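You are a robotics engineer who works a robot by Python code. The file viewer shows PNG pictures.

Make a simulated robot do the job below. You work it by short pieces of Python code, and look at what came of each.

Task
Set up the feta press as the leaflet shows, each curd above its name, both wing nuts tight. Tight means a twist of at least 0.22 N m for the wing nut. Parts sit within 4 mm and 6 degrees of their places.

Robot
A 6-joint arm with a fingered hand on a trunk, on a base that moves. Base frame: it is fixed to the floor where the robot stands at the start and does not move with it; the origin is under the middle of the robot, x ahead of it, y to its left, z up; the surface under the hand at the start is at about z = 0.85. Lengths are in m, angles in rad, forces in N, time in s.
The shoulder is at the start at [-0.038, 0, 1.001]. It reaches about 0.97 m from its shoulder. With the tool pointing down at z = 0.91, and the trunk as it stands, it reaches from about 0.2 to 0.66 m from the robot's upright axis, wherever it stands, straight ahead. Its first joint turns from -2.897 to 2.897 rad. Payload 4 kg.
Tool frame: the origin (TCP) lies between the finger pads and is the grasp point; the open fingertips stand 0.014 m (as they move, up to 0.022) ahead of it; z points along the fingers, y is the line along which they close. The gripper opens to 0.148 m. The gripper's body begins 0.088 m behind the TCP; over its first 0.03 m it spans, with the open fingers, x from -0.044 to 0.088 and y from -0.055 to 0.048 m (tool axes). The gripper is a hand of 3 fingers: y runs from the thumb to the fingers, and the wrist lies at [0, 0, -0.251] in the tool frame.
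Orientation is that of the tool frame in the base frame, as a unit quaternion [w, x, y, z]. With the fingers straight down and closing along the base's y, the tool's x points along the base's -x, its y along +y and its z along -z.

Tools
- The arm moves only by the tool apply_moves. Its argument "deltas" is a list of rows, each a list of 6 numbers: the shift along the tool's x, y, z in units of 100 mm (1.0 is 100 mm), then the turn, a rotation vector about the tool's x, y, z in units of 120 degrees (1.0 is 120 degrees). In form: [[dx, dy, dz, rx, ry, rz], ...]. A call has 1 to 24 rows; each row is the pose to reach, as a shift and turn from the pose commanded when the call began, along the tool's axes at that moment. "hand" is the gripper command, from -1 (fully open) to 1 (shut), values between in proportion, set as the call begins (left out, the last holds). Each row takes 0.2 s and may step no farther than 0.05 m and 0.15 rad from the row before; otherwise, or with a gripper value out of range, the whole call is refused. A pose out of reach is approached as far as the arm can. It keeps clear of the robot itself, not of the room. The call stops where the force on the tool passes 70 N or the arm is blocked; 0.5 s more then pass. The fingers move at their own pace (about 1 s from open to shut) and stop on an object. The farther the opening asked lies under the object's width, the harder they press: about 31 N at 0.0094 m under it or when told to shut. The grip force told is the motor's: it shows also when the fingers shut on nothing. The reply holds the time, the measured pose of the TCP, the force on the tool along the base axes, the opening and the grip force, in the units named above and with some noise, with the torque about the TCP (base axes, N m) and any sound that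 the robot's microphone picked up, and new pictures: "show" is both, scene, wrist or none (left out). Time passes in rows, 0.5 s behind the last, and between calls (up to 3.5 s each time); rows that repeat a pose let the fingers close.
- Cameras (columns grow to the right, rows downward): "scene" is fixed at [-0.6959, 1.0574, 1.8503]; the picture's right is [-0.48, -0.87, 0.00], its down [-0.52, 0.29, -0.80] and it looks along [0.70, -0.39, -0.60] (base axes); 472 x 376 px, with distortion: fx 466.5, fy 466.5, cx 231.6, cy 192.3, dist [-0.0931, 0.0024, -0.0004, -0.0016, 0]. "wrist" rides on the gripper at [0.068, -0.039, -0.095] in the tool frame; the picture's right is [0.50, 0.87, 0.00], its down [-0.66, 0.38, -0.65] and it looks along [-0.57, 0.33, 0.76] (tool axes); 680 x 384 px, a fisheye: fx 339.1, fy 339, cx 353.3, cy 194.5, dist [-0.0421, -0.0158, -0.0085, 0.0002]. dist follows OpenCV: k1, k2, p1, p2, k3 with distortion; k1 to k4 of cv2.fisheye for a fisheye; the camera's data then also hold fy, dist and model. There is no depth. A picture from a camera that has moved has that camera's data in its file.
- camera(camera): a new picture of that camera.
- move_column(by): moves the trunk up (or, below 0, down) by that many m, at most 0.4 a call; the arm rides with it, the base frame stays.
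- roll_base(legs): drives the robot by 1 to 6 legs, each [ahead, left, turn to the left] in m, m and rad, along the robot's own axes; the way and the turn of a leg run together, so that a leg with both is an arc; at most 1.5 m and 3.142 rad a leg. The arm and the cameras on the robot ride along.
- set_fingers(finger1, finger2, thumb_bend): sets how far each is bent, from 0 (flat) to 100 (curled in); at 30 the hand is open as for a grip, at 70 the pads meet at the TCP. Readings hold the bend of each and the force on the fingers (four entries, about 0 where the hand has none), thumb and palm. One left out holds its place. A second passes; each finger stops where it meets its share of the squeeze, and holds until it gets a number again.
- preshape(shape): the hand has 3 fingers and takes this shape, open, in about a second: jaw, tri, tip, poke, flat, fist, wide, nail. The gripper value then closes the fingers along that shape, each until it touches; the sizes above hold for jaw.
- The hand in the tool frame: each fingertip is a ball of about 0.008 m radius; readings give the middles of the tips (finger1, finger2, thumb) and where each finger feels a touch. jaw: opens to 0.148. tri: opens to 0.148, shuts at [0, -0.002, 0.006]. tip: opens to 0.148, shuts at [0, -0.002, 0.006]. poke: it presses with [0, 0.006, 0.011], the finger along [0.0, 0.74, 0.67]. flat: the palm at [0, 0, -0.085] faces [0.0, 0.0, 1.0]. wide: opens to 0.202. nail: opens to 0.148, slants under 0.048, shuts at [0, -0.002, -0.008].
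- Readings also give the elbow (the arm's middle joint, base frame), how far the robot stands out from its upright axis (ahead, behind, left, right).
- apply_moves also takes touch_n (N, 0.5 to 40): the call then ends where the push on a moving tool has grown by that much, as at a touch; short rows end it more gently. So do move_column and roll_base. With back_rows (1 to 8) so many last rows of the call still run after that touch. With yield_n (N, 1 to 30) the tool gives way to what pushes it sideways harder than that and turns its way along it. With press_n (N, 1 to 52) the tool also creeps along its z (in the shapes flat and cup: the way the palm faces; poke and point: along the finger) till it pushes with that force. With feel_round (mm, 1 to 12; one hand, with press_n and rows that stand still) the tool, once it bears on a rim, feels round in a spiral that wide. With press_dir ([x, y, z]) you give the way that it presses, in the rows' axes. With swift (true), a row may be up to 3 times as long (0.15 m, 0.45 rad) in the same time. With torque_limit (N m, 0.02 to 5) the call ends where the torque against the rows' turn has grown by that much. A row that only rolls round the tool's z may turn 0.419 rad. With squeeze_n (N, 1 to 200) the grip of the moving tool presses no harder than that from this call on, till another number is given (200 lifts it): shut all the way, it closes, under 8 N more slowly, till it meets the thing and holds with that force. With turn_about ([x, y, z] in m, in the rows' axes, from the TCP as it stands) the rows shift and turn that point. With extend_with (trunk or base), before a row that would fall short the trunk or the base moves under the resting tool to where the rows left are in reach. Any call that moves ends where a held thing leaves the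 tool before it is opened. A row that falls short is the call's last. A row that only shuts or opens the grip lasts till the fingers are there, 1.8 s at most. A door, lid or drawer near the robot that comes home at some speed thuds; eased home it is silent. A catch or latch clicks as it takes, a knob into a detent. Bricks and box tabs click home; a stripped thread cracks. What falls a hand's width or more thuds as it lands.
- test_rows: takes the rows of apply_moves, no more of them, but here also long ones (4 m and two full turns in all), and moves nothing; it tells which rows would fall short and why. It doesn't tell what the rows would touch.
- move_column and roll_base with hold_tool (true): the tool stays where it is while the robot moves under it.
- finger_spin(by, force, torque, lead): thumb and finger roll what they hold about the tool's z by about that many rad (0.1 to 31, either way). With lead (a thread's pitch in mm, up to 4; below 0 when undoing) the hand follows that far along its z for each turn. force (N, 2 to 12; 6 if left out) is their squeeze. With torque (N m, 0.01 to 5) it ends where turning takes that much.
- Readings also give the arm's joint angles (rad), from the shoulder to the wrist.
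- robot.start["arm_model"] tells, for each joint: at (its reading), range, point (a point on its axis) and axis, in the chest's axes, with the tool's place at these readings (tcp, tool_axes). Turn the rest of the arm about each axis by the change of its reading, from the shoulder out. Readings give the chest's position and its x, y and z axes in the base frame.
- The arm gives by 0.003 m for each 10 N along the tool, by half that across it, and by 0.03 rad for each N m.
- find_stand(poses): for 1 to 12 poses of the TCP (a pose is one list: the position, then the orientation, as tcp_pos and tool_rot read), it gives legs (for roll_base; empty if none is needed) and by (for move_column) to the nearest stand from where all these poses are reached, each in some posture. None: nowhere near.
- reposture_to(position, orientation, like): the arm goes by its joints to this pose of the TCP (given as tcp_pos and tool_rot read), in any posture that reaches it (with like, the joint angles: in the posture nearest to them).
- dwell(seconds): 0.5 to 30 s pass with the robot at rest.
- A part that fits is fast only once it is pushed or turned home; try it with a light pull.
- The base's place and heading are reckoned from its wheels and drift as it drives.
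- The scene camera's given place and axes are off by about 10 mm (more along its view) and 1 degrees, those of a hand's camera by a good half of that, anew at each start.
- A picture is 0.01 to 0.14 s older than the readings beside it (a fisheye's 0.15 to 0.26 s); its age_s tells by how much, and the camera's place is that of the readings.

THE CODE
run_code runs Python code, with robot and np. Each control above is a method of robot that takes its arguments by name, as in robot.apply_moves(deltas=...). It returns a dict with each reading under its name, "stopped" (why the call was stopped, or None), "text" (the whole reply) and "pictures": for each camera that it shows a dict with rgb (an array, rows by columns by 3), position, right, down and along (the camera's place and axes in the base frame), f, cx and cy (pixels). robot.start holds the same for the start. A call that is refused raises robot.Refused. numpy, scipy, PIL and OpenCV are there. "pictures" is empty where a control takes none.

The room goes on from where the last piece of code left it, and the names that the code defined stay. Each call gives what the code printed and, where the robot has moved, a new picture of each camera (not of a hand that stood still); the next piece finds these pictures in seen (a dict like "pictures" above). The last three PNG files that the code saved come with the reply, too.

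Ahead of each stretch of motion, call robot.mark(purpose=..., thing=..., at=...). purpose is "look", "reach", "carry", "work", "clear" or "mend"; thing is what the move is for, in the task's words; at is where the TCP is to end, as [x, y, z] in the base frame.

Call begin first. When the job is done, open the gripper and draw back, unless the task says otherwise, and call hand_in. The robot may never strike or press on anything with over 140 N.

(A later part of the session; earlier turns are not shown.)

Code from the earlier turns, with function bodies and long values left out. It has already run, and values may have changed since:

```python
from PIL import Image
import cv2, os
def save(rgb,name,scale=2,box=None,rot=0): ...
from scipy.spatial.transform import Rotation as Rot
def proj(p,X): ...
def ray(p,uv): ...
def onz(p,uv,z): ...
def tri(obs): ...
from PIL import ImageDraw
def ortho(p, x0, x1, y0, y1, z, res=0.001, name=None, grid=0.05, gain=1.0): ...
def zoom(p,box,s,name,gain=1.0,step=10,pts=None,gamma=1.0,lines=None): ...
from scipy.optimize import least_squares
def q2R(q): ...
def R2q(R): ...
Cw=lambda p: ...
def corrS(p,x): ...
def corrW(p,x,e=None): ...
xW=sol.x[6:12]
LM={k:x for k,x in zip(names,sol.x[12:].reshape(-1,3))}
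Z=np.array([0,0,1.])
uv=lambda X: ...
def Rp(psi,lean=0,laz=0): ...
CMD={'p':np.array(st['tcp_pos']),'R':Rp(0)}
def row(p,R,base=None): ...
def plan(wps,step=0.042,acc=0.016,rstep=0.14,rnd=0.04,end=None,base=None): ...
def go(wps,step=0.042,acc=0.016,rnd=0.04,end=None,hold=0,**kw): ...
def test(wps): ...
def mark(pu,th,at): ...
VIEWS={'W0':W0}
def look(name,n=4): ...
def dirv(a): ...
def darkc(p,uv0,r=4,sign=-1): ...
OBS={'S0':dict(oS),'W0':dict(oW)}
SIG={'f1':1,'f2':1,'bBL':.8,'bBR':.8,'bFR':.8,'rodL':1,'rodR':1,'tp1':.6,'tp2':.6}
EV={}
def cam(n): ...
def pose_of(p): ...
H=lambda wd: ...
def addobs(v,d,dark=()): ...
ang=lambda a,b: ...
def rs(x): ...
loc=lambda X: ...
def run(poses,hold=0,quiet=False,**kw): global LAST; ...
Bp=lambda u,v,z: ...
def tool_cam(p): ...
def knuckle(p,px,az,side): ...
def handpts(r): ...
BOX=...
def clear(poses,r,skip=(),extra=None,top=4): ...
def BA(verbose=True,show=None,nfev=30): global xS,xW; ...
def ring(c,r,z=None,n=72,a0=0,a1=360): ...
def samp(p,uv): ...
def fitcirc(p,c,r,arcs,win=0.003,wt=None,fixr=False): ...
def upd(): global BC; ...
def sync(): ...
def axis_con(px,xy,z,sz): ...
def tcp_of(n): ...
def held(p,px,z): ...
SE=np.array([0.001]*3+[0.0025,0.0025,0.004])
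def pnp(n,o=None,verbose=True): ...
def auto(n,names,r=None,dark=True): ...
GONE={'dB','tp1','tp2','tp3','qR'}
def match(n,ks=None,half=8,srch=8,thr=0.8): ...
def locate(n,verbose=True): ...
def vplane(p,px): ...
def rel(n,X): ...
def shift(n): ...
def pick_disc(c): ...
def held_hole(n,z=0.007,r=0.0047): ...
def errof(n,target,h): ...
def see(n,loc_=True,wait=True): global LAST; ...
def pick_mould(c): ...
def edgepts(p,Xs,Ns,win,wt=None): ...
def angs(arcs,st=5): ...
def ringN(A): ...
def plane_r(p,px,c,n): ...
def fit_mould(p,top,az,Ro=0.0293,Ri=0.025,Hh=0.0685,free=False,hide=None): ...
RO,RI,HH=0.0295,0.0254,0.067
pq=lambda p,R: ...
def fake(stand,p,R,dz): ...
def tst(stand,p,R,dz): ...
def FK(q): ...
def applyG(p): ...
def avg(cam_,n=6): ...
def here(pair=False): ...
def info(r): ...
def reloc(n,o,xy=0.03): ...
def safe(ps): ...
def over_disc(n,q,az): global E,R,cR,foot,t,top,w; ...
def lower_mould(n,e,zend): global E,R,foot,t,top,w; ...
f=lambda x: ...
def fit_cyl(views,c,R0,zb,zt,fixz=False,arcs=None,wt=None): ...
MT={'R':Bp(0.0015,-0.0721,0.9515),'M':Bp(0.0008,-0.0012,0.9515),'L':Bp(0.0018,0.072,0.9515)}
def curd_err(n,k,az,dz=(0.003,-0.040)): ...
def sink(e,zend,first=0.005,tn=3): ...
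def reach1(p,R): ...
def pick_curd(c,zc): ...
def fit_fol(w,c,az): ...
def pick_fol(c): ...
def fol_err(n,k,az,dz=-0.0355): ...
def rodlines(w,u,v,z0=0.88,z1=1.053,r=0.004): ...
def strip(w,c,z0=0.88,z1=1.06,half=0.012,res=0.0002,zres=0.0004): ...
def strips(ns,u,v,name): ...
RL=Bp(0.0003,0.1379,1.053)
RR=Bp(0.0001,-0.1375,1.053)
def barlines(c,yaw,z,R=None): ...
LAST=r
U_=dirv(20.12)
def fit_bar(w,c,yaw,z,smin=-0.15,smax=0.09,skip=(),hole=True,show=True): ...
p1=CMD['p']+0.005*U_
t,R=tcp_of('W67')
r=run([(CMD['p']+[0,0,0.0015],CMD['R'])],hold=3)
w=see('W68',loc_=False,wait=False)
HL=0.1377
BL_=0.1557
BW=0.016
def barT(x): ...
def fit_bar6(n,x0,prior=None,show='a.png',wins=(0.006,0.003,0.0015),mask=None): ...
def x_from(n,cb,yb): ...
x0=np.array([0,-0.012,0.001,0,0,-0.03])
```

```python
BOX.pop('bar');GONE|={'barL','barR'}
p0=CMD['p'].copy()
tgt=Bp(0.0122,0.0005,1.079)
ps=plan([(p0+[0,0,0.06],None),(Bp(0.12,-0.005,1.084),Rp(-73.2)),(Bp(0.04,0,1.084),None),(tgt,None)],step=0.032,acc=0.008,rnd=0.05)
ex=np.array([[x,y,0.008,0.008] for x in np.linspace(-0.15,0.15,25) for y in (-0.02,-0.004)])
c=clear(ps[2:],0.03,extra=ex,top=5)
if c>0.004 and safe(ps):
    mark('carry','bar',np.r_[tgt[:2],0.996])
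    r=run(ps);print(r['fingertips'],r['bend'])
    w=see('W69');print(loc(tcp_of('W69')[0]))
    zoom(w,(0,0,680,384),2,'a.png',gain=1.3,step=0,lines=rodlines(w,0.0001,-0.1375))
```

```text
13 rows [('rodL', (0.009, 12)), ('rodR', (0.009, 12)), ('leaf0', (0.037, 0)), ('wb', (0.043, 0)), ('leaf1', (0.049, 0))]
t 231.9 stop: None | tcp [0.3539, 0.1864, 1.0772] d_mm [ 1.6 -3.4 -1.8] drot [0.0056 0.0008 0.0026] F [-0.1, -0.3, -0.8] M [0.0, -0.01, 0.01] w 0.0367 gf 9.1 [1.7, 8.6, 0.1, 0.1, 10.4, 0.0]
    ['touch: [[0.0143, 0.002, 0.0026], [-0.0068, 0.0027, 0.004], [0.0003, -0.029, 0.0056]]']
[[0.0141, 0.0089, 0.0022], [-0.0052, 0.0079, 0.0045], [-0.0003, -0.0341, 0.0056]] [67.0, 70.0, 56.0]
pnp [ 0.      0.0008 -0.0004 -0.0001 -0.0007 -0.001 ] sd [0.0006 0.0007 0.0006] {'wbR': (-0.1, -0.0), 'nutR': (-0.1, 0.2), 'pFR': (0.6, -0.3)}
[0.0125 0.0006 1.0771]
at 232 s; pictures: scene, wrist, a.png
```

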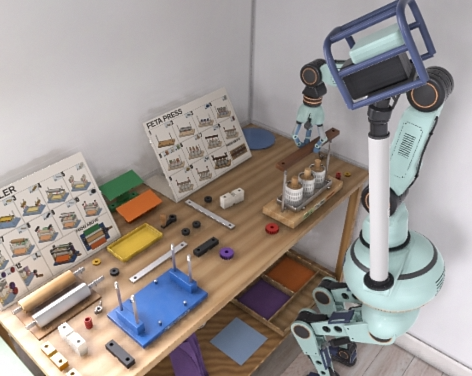

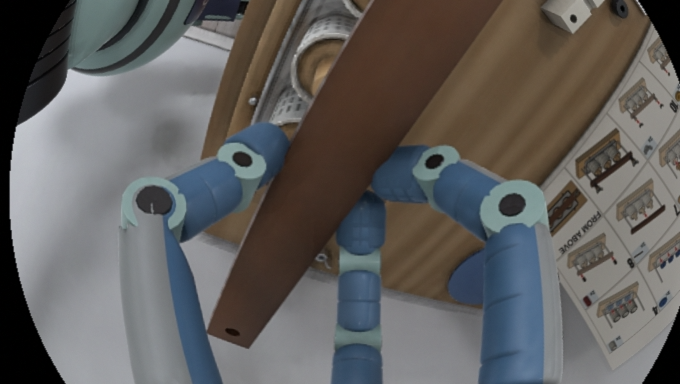

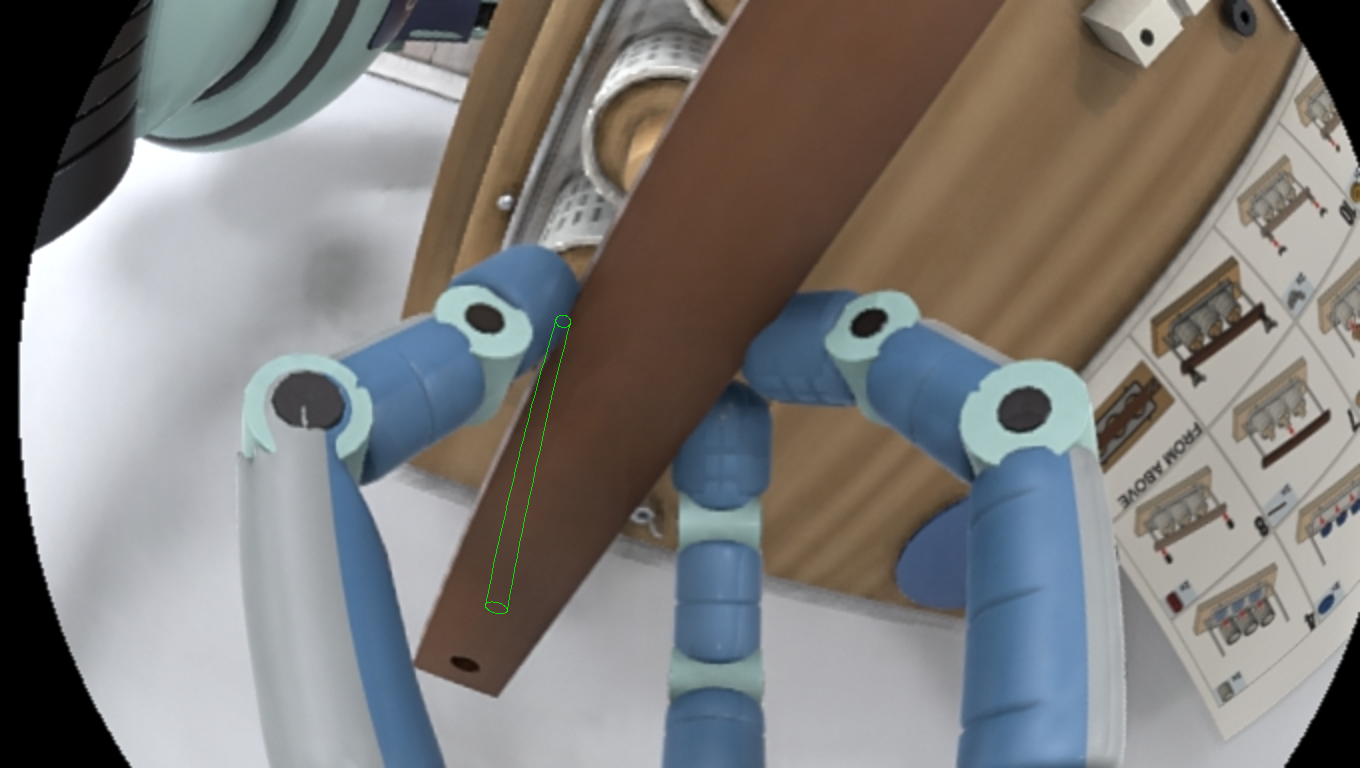

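```python
x0=np.array([0,-0.0135,-0.001,0,0,-0.015])
x69=fit_bar6('W69',x0,prior=(x0,np.array([1,1,1,0.05,1,1])),wins=(0.004,0.002,0.0015))
ps_=avg('scene',24);VIEWS['S1']=ps_;sc=cam('S1')
t,R=tcp_of('W69');c,Rb=barT(x69);cw=t+R@c;Rw=R@Rb
print('holes',loc(cw+HL*Rw[:,0]),loc(cw-HL*Rw[:,0]))
s_=np.array([-BL_,BL_])
L=[cw+np.array([[-BL_,-BW,0],[BL_,-BW,0],[BL_,BW,0],[-BL_,BW,0],[-BL_,-BW,0]])@Rw.T,[cw+HL*Rw[:,0],cw+HL*Rw[:,0]+0.001*Z]]
zoom(sc,(265,115,355,215),10,'b.png',gain=1.2,step=0,lines=[proj(sc,l) for l in L]+rodlines(sc,0.0003,0.1379)+rodlines(sc,0,-0.1375))
zoom(sc,(265,115,355,215),10,'c.png',gain=1.2,step=10)
```

```text
W69 pos mm [  1.65 -12.42   3.13] rot deg [-2.87 -2.46 -0.4 ] res 0.24 sd [0.96 0.08 0.34 0.87 0.11 0.04]
holes [0.0077 0.1404 1.0685] [-0.0073 -0.1344  1.0795]
at 232 s; pictures: a.png, b.png, c.png
```

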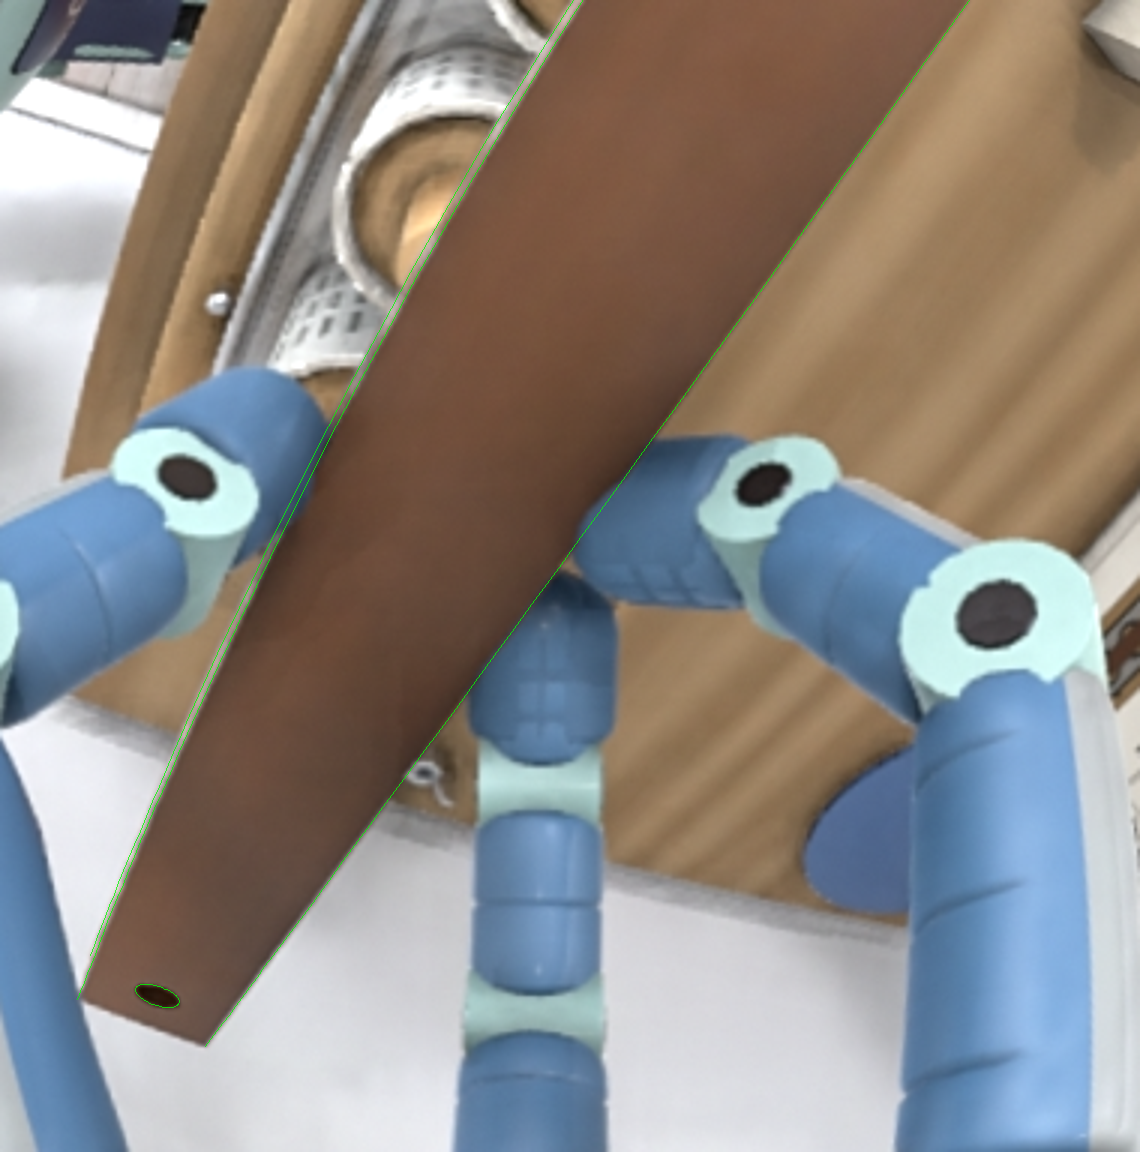

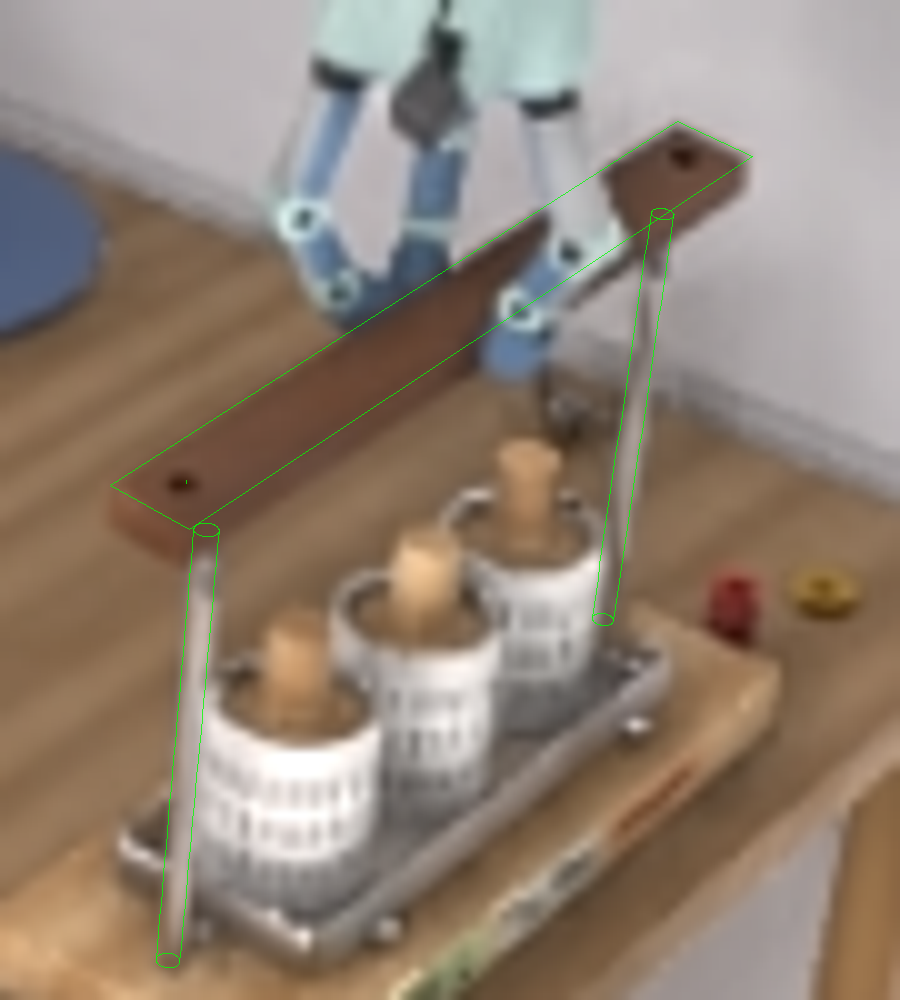

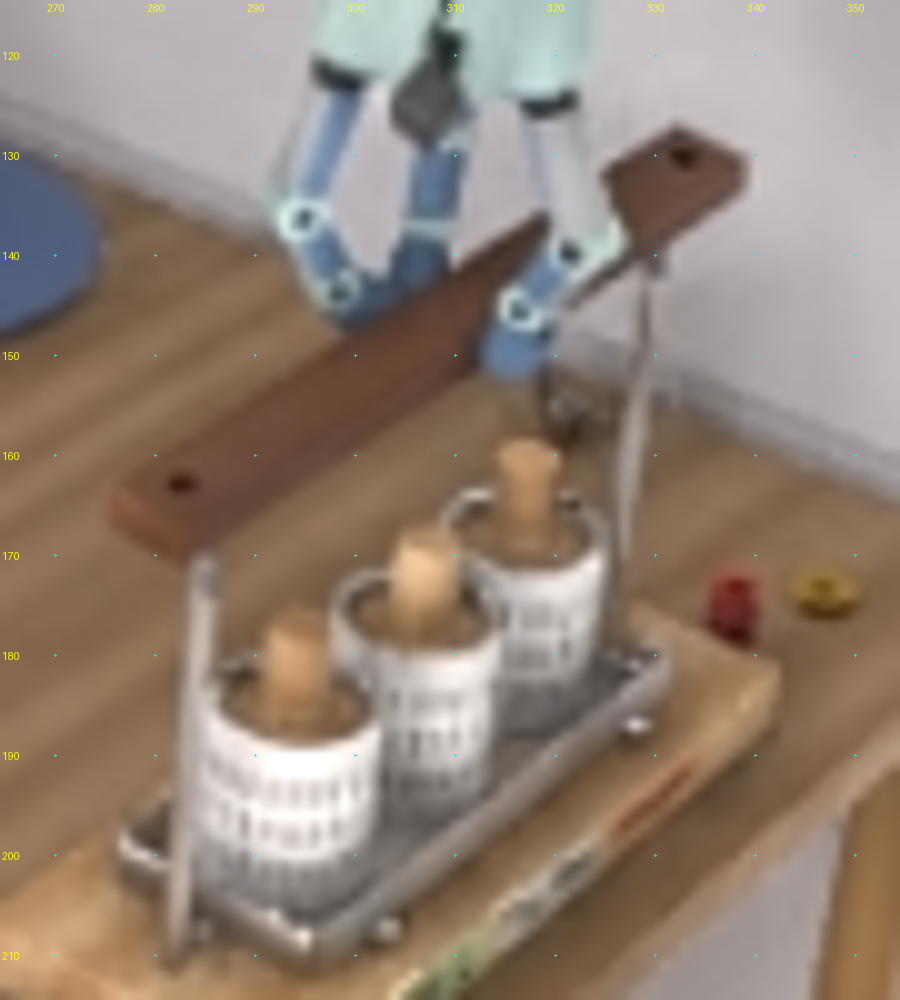

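```python
w=see('W70')
for n in ('W68','W69','W70'): print(n,darkc(VIEWS[n],(245,328) if n=='W68' else (232,332),9))
print(LAST['text'][:520])
x70=fit_bar6('W70',x69,prior=(x0,np.array([1,1,1,0.05,1,1])),wins=(0.002,0.0015),show=None)
VIEWS['S2']=avg('scene',24);sc=cam('S2')
hS=[darkc(sc,(282.6,162.8),2.5),darkc(sc,(332.7,130.1),2.5)];print(hS,[darkc(cam('S1'),h,2.5) for h in hS])
for k,sg,r in (('washR',-1,1.8),('pFR',1,2),('pFL',1,2),('gR',-1,2),('wbR',-1,2),('wbL',-1,2),('slvR',-1,1.5)):
    q=proj(sc,LM[k])[0];print(k,q.round(2),(darkc(sc,q,r,sg)-q).round(2))
print({k:v for k,v in OBS['S0'].items()})
print(VIEWS['W70']['obs'])
```

```text
pnp [ 0.      0.0008 -0.0004  0.0001 -0.0006 -0.0012] sd [0.0006 0.0007 0.0006] {'wbR': (-0.0, -0.0), 'nutR': (-0.1, 0.1), 'pFR': (0.5, -0.3)}
W68 [245.5441 328.0982]
W69 [231.9371 331.571 ]
W70 [231.7806 331.5213]
t: 232.9
tcp_pos: [0.3562, 0.1899, 1.0773]
tool_rot: [-0.003, 0.598, 0.802, 0.002]
wrist_force: [-0.3, -0.2, -1.1]
mean force: [0.12, 0.06, -1.26]
moment: [-0.02, -0.02, -0.03]
width: 0.0368
finger_force: 9.4
shape: jaw
bend: [67.0, 70.0, 56.0]
finger forces: [1.9, 8.2, 0.0, 0.1, 10.1, 0.1]
fingertips: [[0.0141, 0.0089, 0.0022], [-0.0052, 0.0079, 0.0045], [-0.0003, -0.0341, 0.0056]]
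touch: [[0.014, 0.0032, 0.0028], [-0.0063, 0.0028, 0.0044], [0.0009, -0.0292, 0.0055]]
joint angles: [0.093, -0.445, 0.0, 2.059, 0.023
W70 pos mm [  1.49 -12.43   3.09] rot deg [-2.75 -2.42 -0.35] res 0.23 sd [0.98 0.08 0.35 0.89 0.11 0.04]
[array([282.7027, 162.9487]), array([332.8362, 130.2343])] [array([282.7044, 162.9585]), array([332.826 , 130.2297])]
washR [346.82 173.3 ] [-0.13  2.48]
pFR [328.13 186.89] [0.09 0.11]
pFL [303.22 207.24] [0.18 0.05]
gR [271.48 226.61] [0.05 0.09]
wbR [238.74 189.78] [-0.03  0.22]
wbL [224.37 196.13] [-0.03  0.19]
slvR [338.28 173.03] [-0.23  0.14]
{'washR': (346.9, 173.4), 'slvR': (338.2, 173.2), 'dA': (323.1, 170.4), 'dB': (299.8, 161.9), 'dC': (306.4, 150.8), 'barL': (224.1, 179.9), 'barR': (269.1, 151.5), 'wbR': (238.9, 189.9), 'wbL': (224.2, 196.4), 'bBL': (262.6, 206.4), 'bBR': (314.1, 168.5), 'bFR': (342.5, 180.9), 'bFL': (293.2, 221.2), 'gR': (271.5, 226.6), 'gP': (226.1, 251.2), 'bk1': (212.6, 239.2), 'bk2': (197.9, 249.4), 's1a': (229.4, 224.5), 's1b': (189.1, 201.8), 's2a': (181.6, 244.4), 'n1': (195.9, 222.9), 'n2': (184.9, 230.2), 'n3': (207.5, 197.8), 'crank': (171.8, 216.4), 'f1': (218.4, 182.8), 'f2': (243.5, 253.4), 'rodL': (285.1, 167.8), 'rodR': (330.9, 136.6), 'slvL': (87.6, 318.8), 'cW': (264.7, 124.8), 'cO': (256.5, 131.3), 'cG': (246.3, 124), 'f3': (286.5, 135.2)}
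{'wbR': (572.7566101253033, 18.200694888830185), 'nutR': (320.68237257003784, 256.9843873139471), 'pFR': (251.89815725386143, 101.14339876174927)}
at 233 s; pictures: scene, wrist
```

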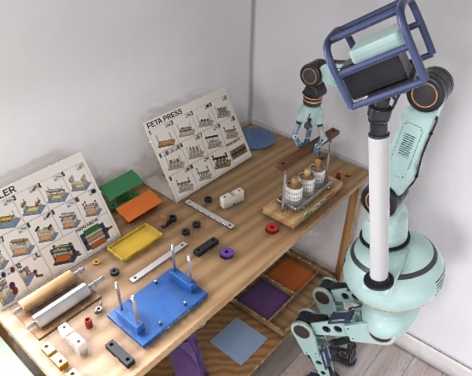

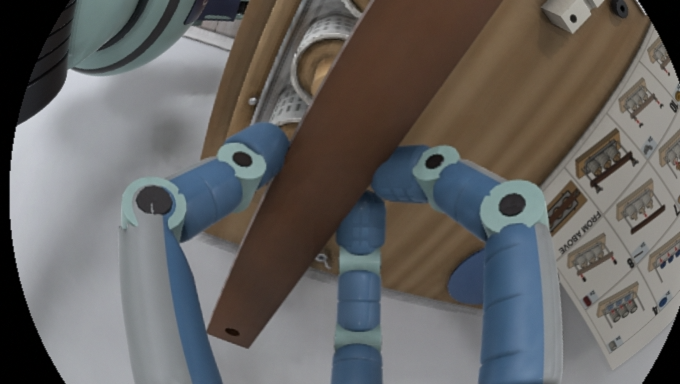

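```python
def bar_meas(n,x,win=0.0015):
    p=tool_cam(VIEWS[n]);rgb=p['rgb'].astype(float)
    blue=(rgb[...,2]>rgb[...,0]*1.15+3).astype(np.uint8);blue=cv2.dilate(blue,np.ones((9,9),np.uint8))
    c,R=barT(x);E=[];ss=np.arange(-0.15,0.09,0.002)
    for side in (1,-1):
        X=c+np.outer(ss,R[:,0])+side*BW*R[:,1];q=proj(p,X)
        ok=np.array([(3<b<380) and not blue[int(b),int(a)] for a,b in q])
        e=edgepts(p,X[ok],[R[:,1]*side]*ok.sum(),win,wt=None if side<0 else [-1,2,0]);E.append((side,ray(p,e)))
    ys=np.arange(-0.012,0.0121,0.002);X=c-BL_*R[:,0]+np.outer(ys,R[:,1])
    re=ray(p,edgepts(p,X,[-R[:,0]]*len(ys),win*2))
    return p,E,re,darkc(p,proj(p,c-HL*R[:,0])[0],9)
def joint(n,x,hS,sc,off=(0.1,0.1),sS=0.15,extra=None):
    p,E,re,hq=bar_meas(n,x);o=VIEWS[n]['obs'];ks=list(o);X=np.array([LM[k] for k in ks]);q=np.array([o[k] for k in ks]);sg=np.array([SIG.get(k,0.4) for k in ks])
    t0,R0=pose_of(VIEWS[n])
    w0=cam(n);N=ringN(angs([(140,290)],6));rimpx=edgepts(w0,MT['M']+RO*N,N,0.002)
    def hit(r,c,R):
        t=((c-p['position'])@R[:,2])/(r@R[:,2]);return (p['position']+r*t[...,None]-c)@R,t
    def holes(y):
        c,R=barT(y[:6]);t=t0+y[6:9];Rt=Rot.from_rotvec(y[9:12]).as_matrix()@R0
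        return np.array([t+Rt@(c+s*HL*R[:,0]) for s in (1,-1)])
    def f(y):
        c,R=barT(y[:6]);out=[]
        for j,(side,r) in enumerate(E):
            Y,t=hit(r,c,R);out.append(((Y[:,1]-side*BW)/(t/339)-side*y[12+j])/0.8)
        Y,t=hit(re,c,R);out.append(((Y[:,0]+BL_)/(t/339*2.3)+y[14])/0.6)
        out.append((proj(p,c-HL*R[:,0])[0]-hq)/0.15)
        out.append(y[12:15]/0.4);out.append([y[3]/0.05,(y[0]-0.0)/0.002])
        w=corrW(VIEWS[n],xW,y[6:12]);out.append(((proj(w,X)-q)/sg[:,None]).ravel());out.append(y[6:12]/SE)
        out.append((proj(sc,holes(y))+np.array(off)-np.array(hS)).ravel()/sS)
        out.append((np.linalg.norm((onz(w,rimpx,MT['M'][2])-MT['M'])[:,:2],axis=1)-RO)/0.0025)
        return np.concatenate(out)
    s=least_squares(f,np.r_[x,EV[n],0,0,0],loss='soft_l1',x_scale=[.001]*3+[.01]*3+[.001]*6+[1]*3);y=s.x
    C=np.linalg.inv(s.jac.T@s.jac);h0=loc(holes(y)).ravel();J=np.array([(loc(holes(y+1e-6*e)).ravel()-h0)/1e-6 for e in np.eye(15)]).T
    print('bar mm',(y[:3]*1e3).round(2),np.degrees(y[3:6]).round(2),'e',y[6:12].round(4),'bias',y[12:].round(2))
    print('holes',h0.round(4),'sd mm',(np.sqrt(np.diag(J@C@J.T))*1e3).round(2),'scene res',(proj(sc,holes(y))+off-np.array(hS)).round(2).ravel())
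    return y,holes(y),(t0+y[6:9],Rot.from_rotvec(y[9:12]).as_matrix()@R0)
y,hw,(tt,Rt)=joint('W70',x70,hS,sc)
_=joint('W70',x70,hS,sc,sS=5)
_=joint('W70',x70,hS,sc,off=(-0.3,0.1))
I=Image.new('RGB',(1000,470))
for i,(n,v) in enumerate([('S0',0.1379),('S2',0.1379),('S0',-0.1375),('S2',-0.1375)]):
    S,ss,zs,nn=strip(cam(n),Bp(0.0002,v,0),half=0.02,z1=1.07)
    I.paste(Image.fromarray(np.clip(S*1.2,0,255).astype(np.uint8)),(210*i,0));d=ImageDraw.Draw(I)
    for x in (80,120):
        for yy in range(0,470,25): d.line([210*i+x,yy,210*i+x,yy+4],fill=(0,255,0))
I.save('a.png')
```

```text
bar mm [  2.78 -12.48   2.83] [-2.8  -2.55 -0.32] e [ 0.0003  0.0014 -0.0001 -0.0012  0.0007 -0.0017] bias [-0.24 -0.02 -0.09]
holes [ 0.0085  0.1419  1.0688 -0.007  -0.1328  1.0803] sd mm [0.53 0.93 0.66 0.5  0.93 0.63] scene res [0.06 0.01 0.06 0.06]
bar mm [  0.57 -12.3    3.39] [-3.08 -2.38 -0.38] e [-0.      0.0009 -0.0004  0.0001 -0.0007 -0.0012] bias [-0.03  0.2   0.04]
holes [ 0.0079  0.1394  1.0684 -0.0073 -0.1354  1.079 ] sd mm [0.62 1.69 0.87 0.56 1.73 0.93] scene res [ 0.68 -0.15  0.46  0.16]
bar mm [  1.39 -12.35   3.26] [-3.11 -2.48 -0.35] e [ 0.      0.0011 -0.0002 -0.0005 -0.0005 -0.0015] bias [-0.11  0.12 -0.03]
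holes [ 0.008   0.1404  1.0684 -0.0073 -0.1344  1.0796] sd mm [0.5  0.88 0.65 0.48 0.89 0.64] scene res [ 0.05 -0.04 -0.06  0.11]
at 233 s; pictures: a.png
```

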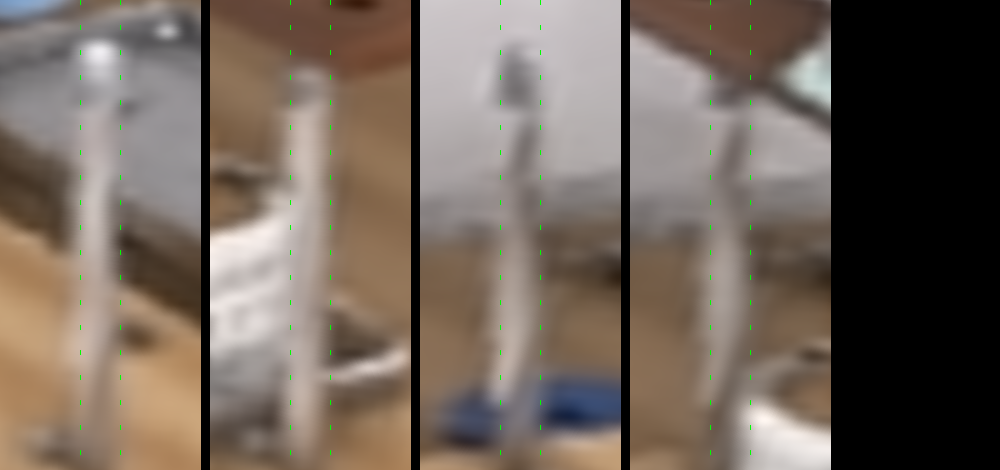

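```python
def bar_corr(y,tt,Rt,dz=0.0):
    c,R=barT(y[:6]);hb=np.array([tt+Rt@(c+s*HL*R[:,0]+0.012*R[:,2]) for s in (1,-1)])
    d=hb[0]-hb[1];e=RL-RR;a=np.arctan2(e[1],e[0])-np.arctan2(d[1],d[0]);Q=Rot.from_euler('z',a).as_matrix()
    m=tt+Q@(hb.mean(0)-tt);dp=(RL+RR)/2-m;dp[2]=dz
    print('bottom openings',loc(hb).round(4).ravel(),'turn deg',np.degrees(a).round(2),'shift uv',(loc(BC3+dp)-loc(BC3)).round(4))
    return dp,Q
BC3=Bp(0,0,0)
y,hw,(tt,Rt)=joint('W70',x70,hS,sc,off=(0.1,0.1))
dp,Q=bar_corr(y,tt,Rt,0.002)
CMD['p']=tt.copy()
go([(CMD['p']+dp,Q@CMD['R'])],step=0.008,acc=0.004)
def bar_see(n,x):
    global sc
    see(n);VIEWS['S'+n]=avg('scene',16);sc=cam('S'+n)
    x=fit_bar6(n,x,prior=(np.r_[x[:3],-0.04,x[4:]],np.array([0.002,1,1,0.05,1,1])),wins=(0.003,0.0015),show=None)
    t,R=tcp_of(n);c,Rb=barT(x)
    hS=[darkc(sc,proj(sc,t+R@(c+s*HL*Rb[:,0]))[0],2.5) for s in (1,-1)]
    print('far hole px',darkc(VIEWS[n],proj(tool_cam(VIEWS[n]),c-HL*Rb[:,0])[0],9),hS)
    out=joint(n,x,hS,sc)
    zoom(sc,(265,115,355,215),8,'c.png',gain=1.2,step=0)
    return out
y,hw,(tt,Rt)=bar_see('W71',y[:6]);dp,Q=bar_corr(y,tt,Rt)
```

```text
bar mm [  2.78 -12.48   2.83] [-2.8  -2.55 -0.32] e [ 0.0003  0.0014 -0.0001 -0.0012  0.0007 -0.0017] bias [-0.24 -0.02 -0.09]
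holes [ 0.0085  0.1419  1.0688 -0.007  -0.1328  1.0803] sd mm [0.53 0.93 0.66 0.5  0.93 0.63] scene res [0.06 0.01 0.06 0.06]
bottom openings [ 0.009   0.1414  1.0568 -0.0065 -0.1333  1.0683] turn deg 3.18 shift uv [-0.0009 -0.0032  0.002 ]
t 233.5 stop: None | tcp [0.3527, 0.1834, 1.0794] d_mm [-0.4 -3.9  0. ] drot [ 0.0044 -0.0006  0.0003] F [0.6, 0.3, -1.4] M [0.01, -0.03, 0.0] w 0.0362 gf 9.0 [2.2, 8.1, 0.0, 0.0, 10.3, 0.0]
    ['touch: [[0.0146, 0.0025, 0.0026], [-0.0066, 0.0031, 0.0043], [-0.0006, -0.0296, 0.0059]]']
pnp [-0.0004  0.0016 -0.0005  0.0007  0.0008  0.0008] sd [0.0006 0.0008 0.0007] {'wbR': (0.2, 0.1), 'n3': (-0.2, -0.1), 'pFR': (0.1, -0.3)}
W71 pos mm [  1.96 -12.47   3.24] rot deg [-2.04 -3.52 -0.3 ] res 0.25 sd [1.03 0.09 0.37 0.94 0.11 0.05]
far hole px [231.2105 334.5098] [array([285.4674, 163.5926]), array([331.7671, 128.3072])]
bar mm [  2.35 -12.42   3.12] [-2.11 -3.55 -0.31] e [-0.0002  0.0018 -0.0005  0.0003  0.0017  0.0005] bias [-0.29  0.18 -0.11]
holes [ 0.0003  0.1385  1.0682 -0.0001 -0.1364  1.0844] sd mm [0.54 0.96 0.66 0.56 0.96 0.7 ] scene res [ 0.03  0.02  0.11 -0.05]
bottom openings [ 0.0007  0.1378  1.0562  0.0003 -0.1371  1.0724] turn deg 0.04 shift uv [-0.0003 -0.0001  0.    ]
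at 234 s; pictures: scene, wrist, c.png
```

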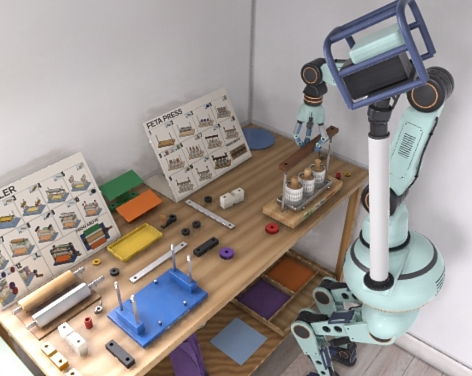

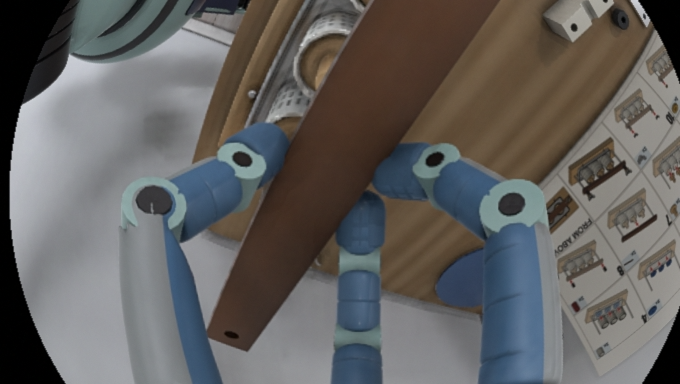

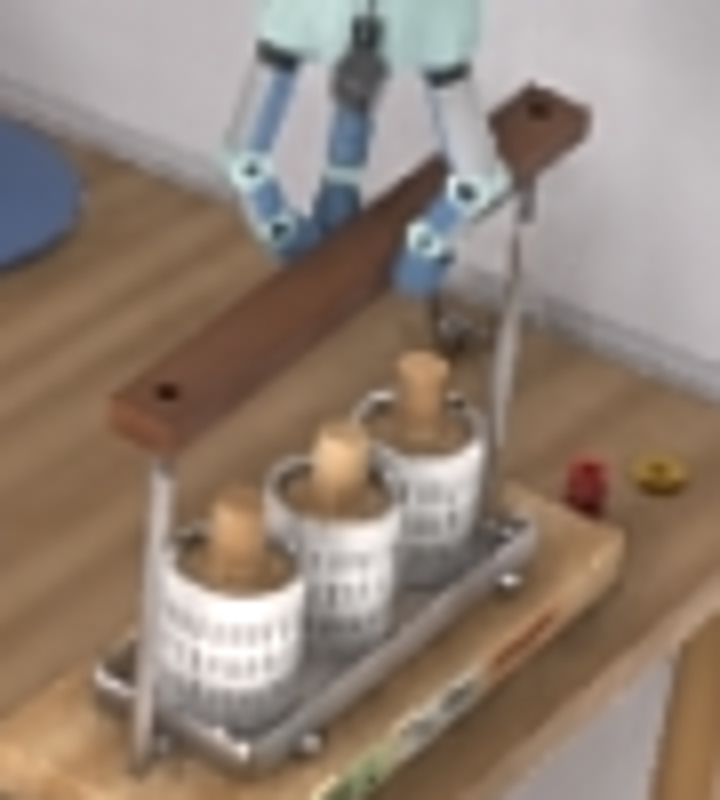

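```python
CMD['p']=tt.copy()
r=go([(CMD['p']+[0,0,-0.008],None)],step=0.003,acc=0.003,touch_n=2.5)
y,hw,(tt,Rt)=bar_see('W72',y[:6]);dp,Q=bar_corr(y,tt,Rt);print(LAST['text'][:200])
```

```text
t 234.9 stop: None | tcp [0.354, 0.184, 1.0725] d_mm [ 0.8 -4.1  1.1] drot [ 0.0044 -0.0006  0.0003] F [0.2, -0.5, -0.9] M [0.04, 0.03, 0.01] w 0.0364 gf 9.4 [2.6, 8.0, 0.1, 0.1, 10.7, 0.0]
    ['touch: [[0.0137, 0.0035, 0.0029], [-0.0077, 0.002, 0.0052], [0.0001, -0.0289, 0.0061]]']
pnp [-0.0002  0.0005 -0.0013  0.0002  0.0004 -0.001 ] sd [0.0006 0.0007 0.0007] {'wbR': (-0.0, 0.0), 'n3': (-0.1, 0.0), 'pFR': (0.2, -0.3)}
W72 pos mm [  0.76 -13.29  -0.9 ] rot deg [ 5.18 -1.17 -0.17] res 0.27 sd [2.29 0.2  0.82 1.34 0.11 0.04]
far hole px [232.4609 327.1408] [array([285.4803, 163.8834]), array([331.6141, 131.7714])]
bar mm [  5.56 -12.99   0.8 ] [ 4.36 -0.88 -0.25] e [-0.0007  0.0001 -0.0017  0.001  -0.0022 -0.0007] bias [0.68 0.22 5.87]
holes [-0.001   0.1407  1.0693 -0.0014 -0.1347  1.0716] sd mm [0.68 1.22 0.92 0.64 1.22 0.81] scene res [-0.03 -0.12 -0.14 -0.  ]
bottom openings [-0.0019  0.1406  1.0573 -0.0023 -0.1348  1.0597] turn deg 0.04 shift uv [ 0.0023 -0.0027  0.    ]
t: 235.4
tcp_pos: [0.3559, 0.1873, 1.0723]
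tool_rot: [-0.001, 0.576, 0.817, 0.002]
wrist_force: [-0.1, -1.3, -1.4]
mean force: [0.33, -0.33, -0.5]
moment: [0.0, -0.01, 0.01]
width: 0.0364
finger_force
at 235 s; pictures: scene, wrist, c.png
```

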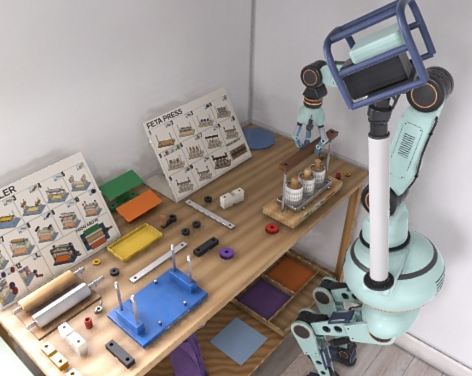

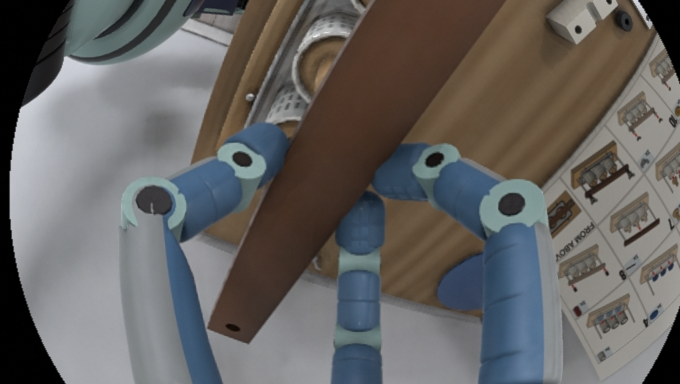

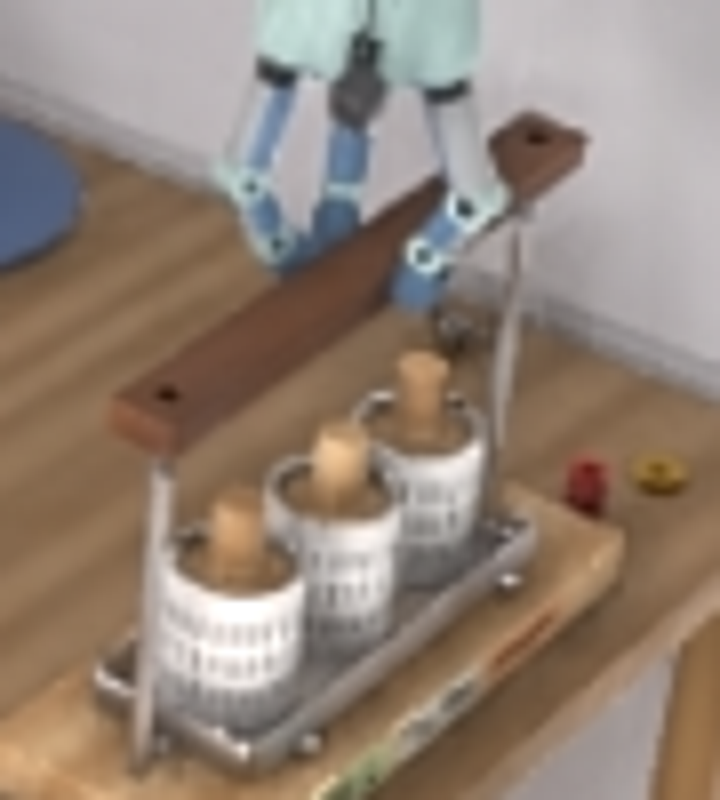

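```python
x=np.array([0.002,-0.0124,0.0031,-0.045,np.radians(-0.9),-0.004])
x=fit_bar6('W72',x,prior=(x,np.array([0.002,1,1,0.05,1,1])),wins=(0.0015,0.0012),show='b.png')
hS=[np.array([285.4803,163.8834]),np.array([331.6141,131.7714])]
y,hw,(tt,Rt)=joint('W72',x,hS,sc);bar_corr(y,tt,Rt)
_=joint('W72',x,hS,sc,sS=5)
s0=cam('S0')
print('rod top S0',darkc(s0,(285.1,167.8),1.8,1),proj(s0,RL),'up15',proj(s0,RL+0.015*Z),'R',proj(s0,RR),proj(s0,RR+0.015*Z))
print('holes S0',darkc(s0,(224.1,179.9),2.2),proj(s0,LM['barL']),darkc(s0,(269.1,151.5),2.2),proj(s0,LM['barR']))
for z in (1.066,1.067,1.068,1.069): print(z,loc(onz(sc,hS[0]-0.1,z)[0]))
a=zoom(s0,(275,158,295,178),25,None,gain=1.0,step=2);b=zoom(sc,(275,158,295,178),25,None,gain=1.3,step=2)
w=cam('W48');q=proj(w,RL)[0];c=zoom(w,(q[0]-20,q[1]-25,q[0]+20,q[1]+15),12.5,None,step=0,lines=rodlines(w,0.0003,0.1379))
I=Image.new('RGB',(1500,500));I.paste(a,(0,0));I.paste(b,(500,0));I.paste(c,(1000,0));I.save('a.png')
```

```text
W72 pos mm [  1.3  -12.48   3.18] rot deg [-2.51 -1.   -0.3 ] res 0.19 sd [0.91 0.08 0.34 0.82 0.1  0.04]
bar mm [  2.25 -12.51   2.95] [-2.57 -1.09 -0.29] e [-0.0001  0.0007 -0.0015  0.      0.0006 -0.0017] bias [-0.25  0.01 -0.08]
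holes [ 0.0004  0.1378  1.0669 -0.0004 -0.1376  1.0703] sd mm [0.51 0.98 0.64 0.52 0.98 0.74] scene res [ 0.1  -0.01 -0.01 -0.06]
bottom openings [ 0.0009  0.1376  1.0549  0.0001 -0.1378  1.0583] turn deg 0.11 shift uv [-0.0003  0.0003  0.    ]
bar mm [  0.18 -12.36   3.43] [-2.7  -0.9  -0.34] e [-0.0002  0.0004 -0.0012  0.0004  0.0004 -0.0008] bias [-0.07  0.21  0.05]
holes [ 0.0001  0.1355  1.0671 -0.0001 -0.1399  1.0696] sd mm [0.58 1.68 0.88 0.62 1.69 1.1 ] scene res [ 0.6  -0.34  0.25 -0.14]
rod top S0 [285.     168.7706] [[285.1486 167.5003]] up15 [[285.5021 163.4883]] R [[330.7397 135.8967]] [[331.2843 132.1544]]
holes S0 [224.3284 180.    ] [[224.2036 179.7376]] [268.8333 151.6328] [[269.1165 151.4848]]
1.066 [0.0013 0.1369 1.066 ]
1.067 [0.0004 0.1382 1.067 ]
1.068 [-0.0004  0.1395  1.068 ]
1.069 [-0.0013  0.1408  1.069 ]
at 235 s; pictures: b.png, a.png
```

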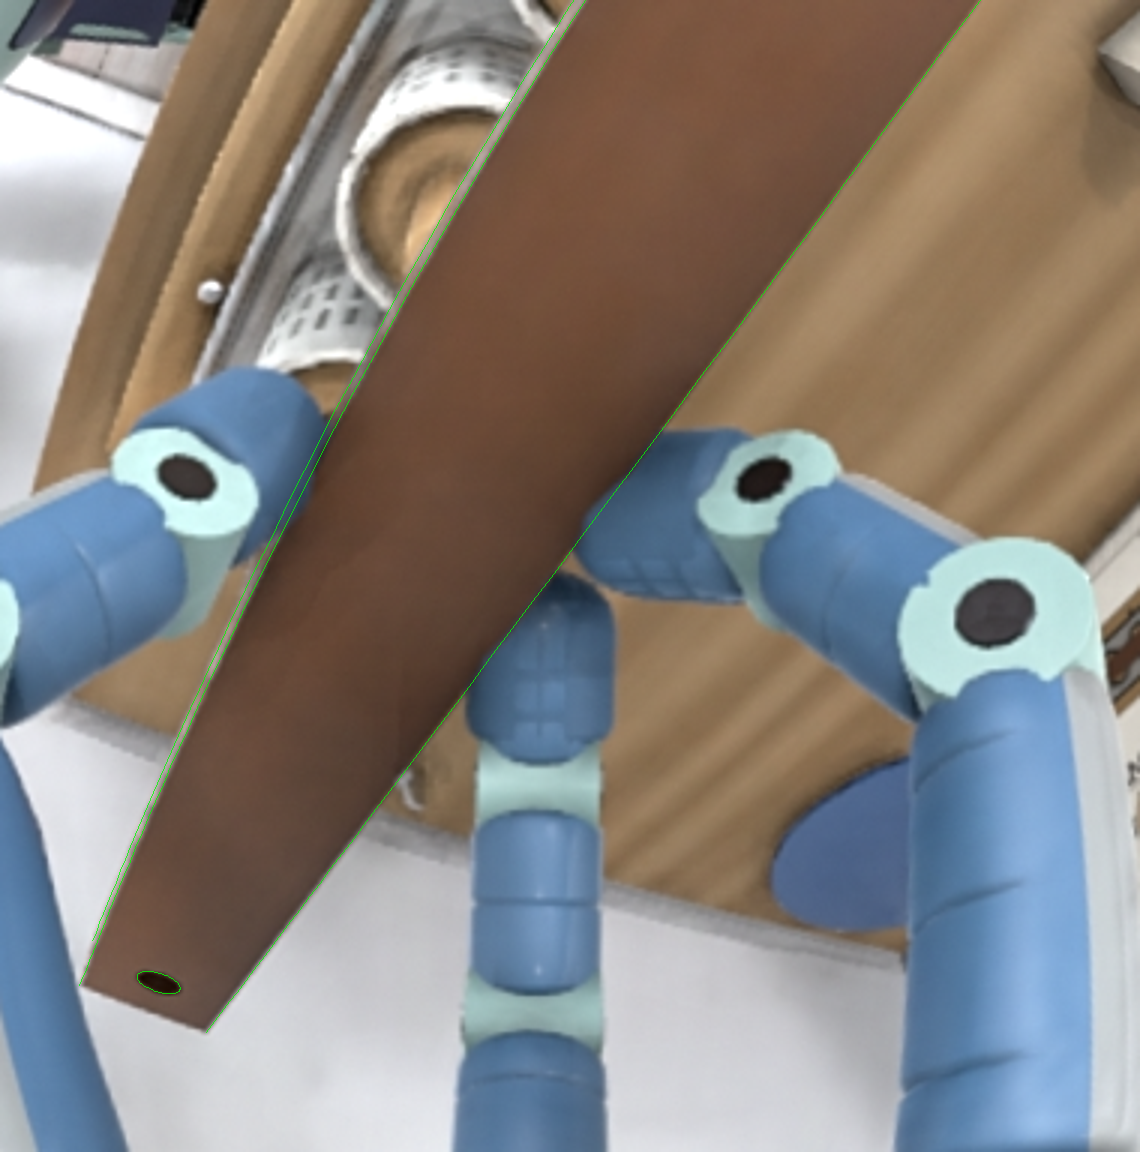

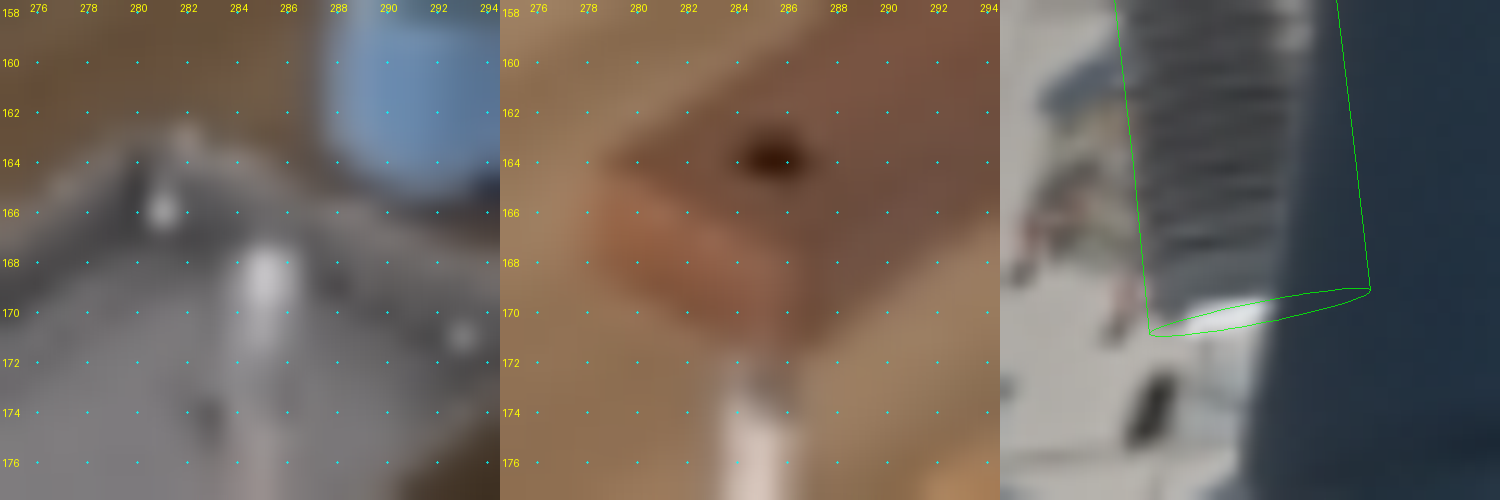

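```python
CMD['p']=tt.copy();V_=dirv(110.12)
p1=CMD['p']-0.0005*U_+0.0003*V_
r=go([(p1+[0,0,-0.001],Rot.from_euler('z',0.1,degrees=True).as_matrix()@CMD['R']),(p1+[0,0,-0.012],None)],step=0.002,acc=0.002,rnd=0.0005,touch_n=4.5)
print(CMD['p'])
see('W73');VIEWS['SW73']=avg('scene',16);sc=cam('SW73');print(LAST['text'][:520],loc(tcp_of('W73')[0]))
zoom(sc,(265,115,355,215),10,'c.png',gain=1.2,step=10)
```

```text
t 237.3 stop: None | tcp [0.3526, 0.1824, 1.0596] d_mm [-0.3 -5.   0.1] drot [ 0.0033 -0.0023 -0.0015] F [1.5, -3.0, 0.6] M [-0.03, 0.0, 0.05] w 0.0364 gf 9.0 [2.6, 9.0, 0.0, 0.0, 10.7, 0.1]
    ['touch: [[0.0134, 0.0039, 0.0035], [-0.0068, 0.0028, 0.0047], [0.0006, -0.0283, 0.0062]]']
[0.3529 0.1874 1.0595]
few landmarks ['wbR', 'n3']
pnp [-0.0001  0.0005  0.0002  0.001  -0.0002 -0.0001] sd [0.0008 0.0008 0.0009] {'wbR': (0.1, -0.2), 'n3': (0.0, 0.1)}
t: 237.8
tcp_pos: [0.3546, 0.1858, 1.0596]
tool_rot: [0.0, 0.576, 0.817, 0.002]
wrist_force: [0.8, -2.3, 0.4]
mean force: [1.68, -2.65, 0.44]
moment: [0.0, -0.04, 0.06]
width: 0.0364
finger_force: 9.4
shape: jaw
bend: [67.0, 70.0, 56.0]
finger forces: [2.6, 8.8, 0.0, 0.0, 10.7, 0.0]
fingertips: [[0.0145, 0.009, 0.0015], [-0.0067, 0.0072, 0.0043], [-0.0003, -0.0341, 0.0056]]
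touch: [[0.0146, 0.0036, 0.0037], [-0.0066, 0.003, 0.0048], [-0.0002, -0.0293, 0.0055]]
joint angles: [0.101, -0.442, 0.0, 2.107, 0.024, 1.278, [ 0.0114 -0.0031  1.0607]
at 238 s; pictures: scene, wrist, c.png
```

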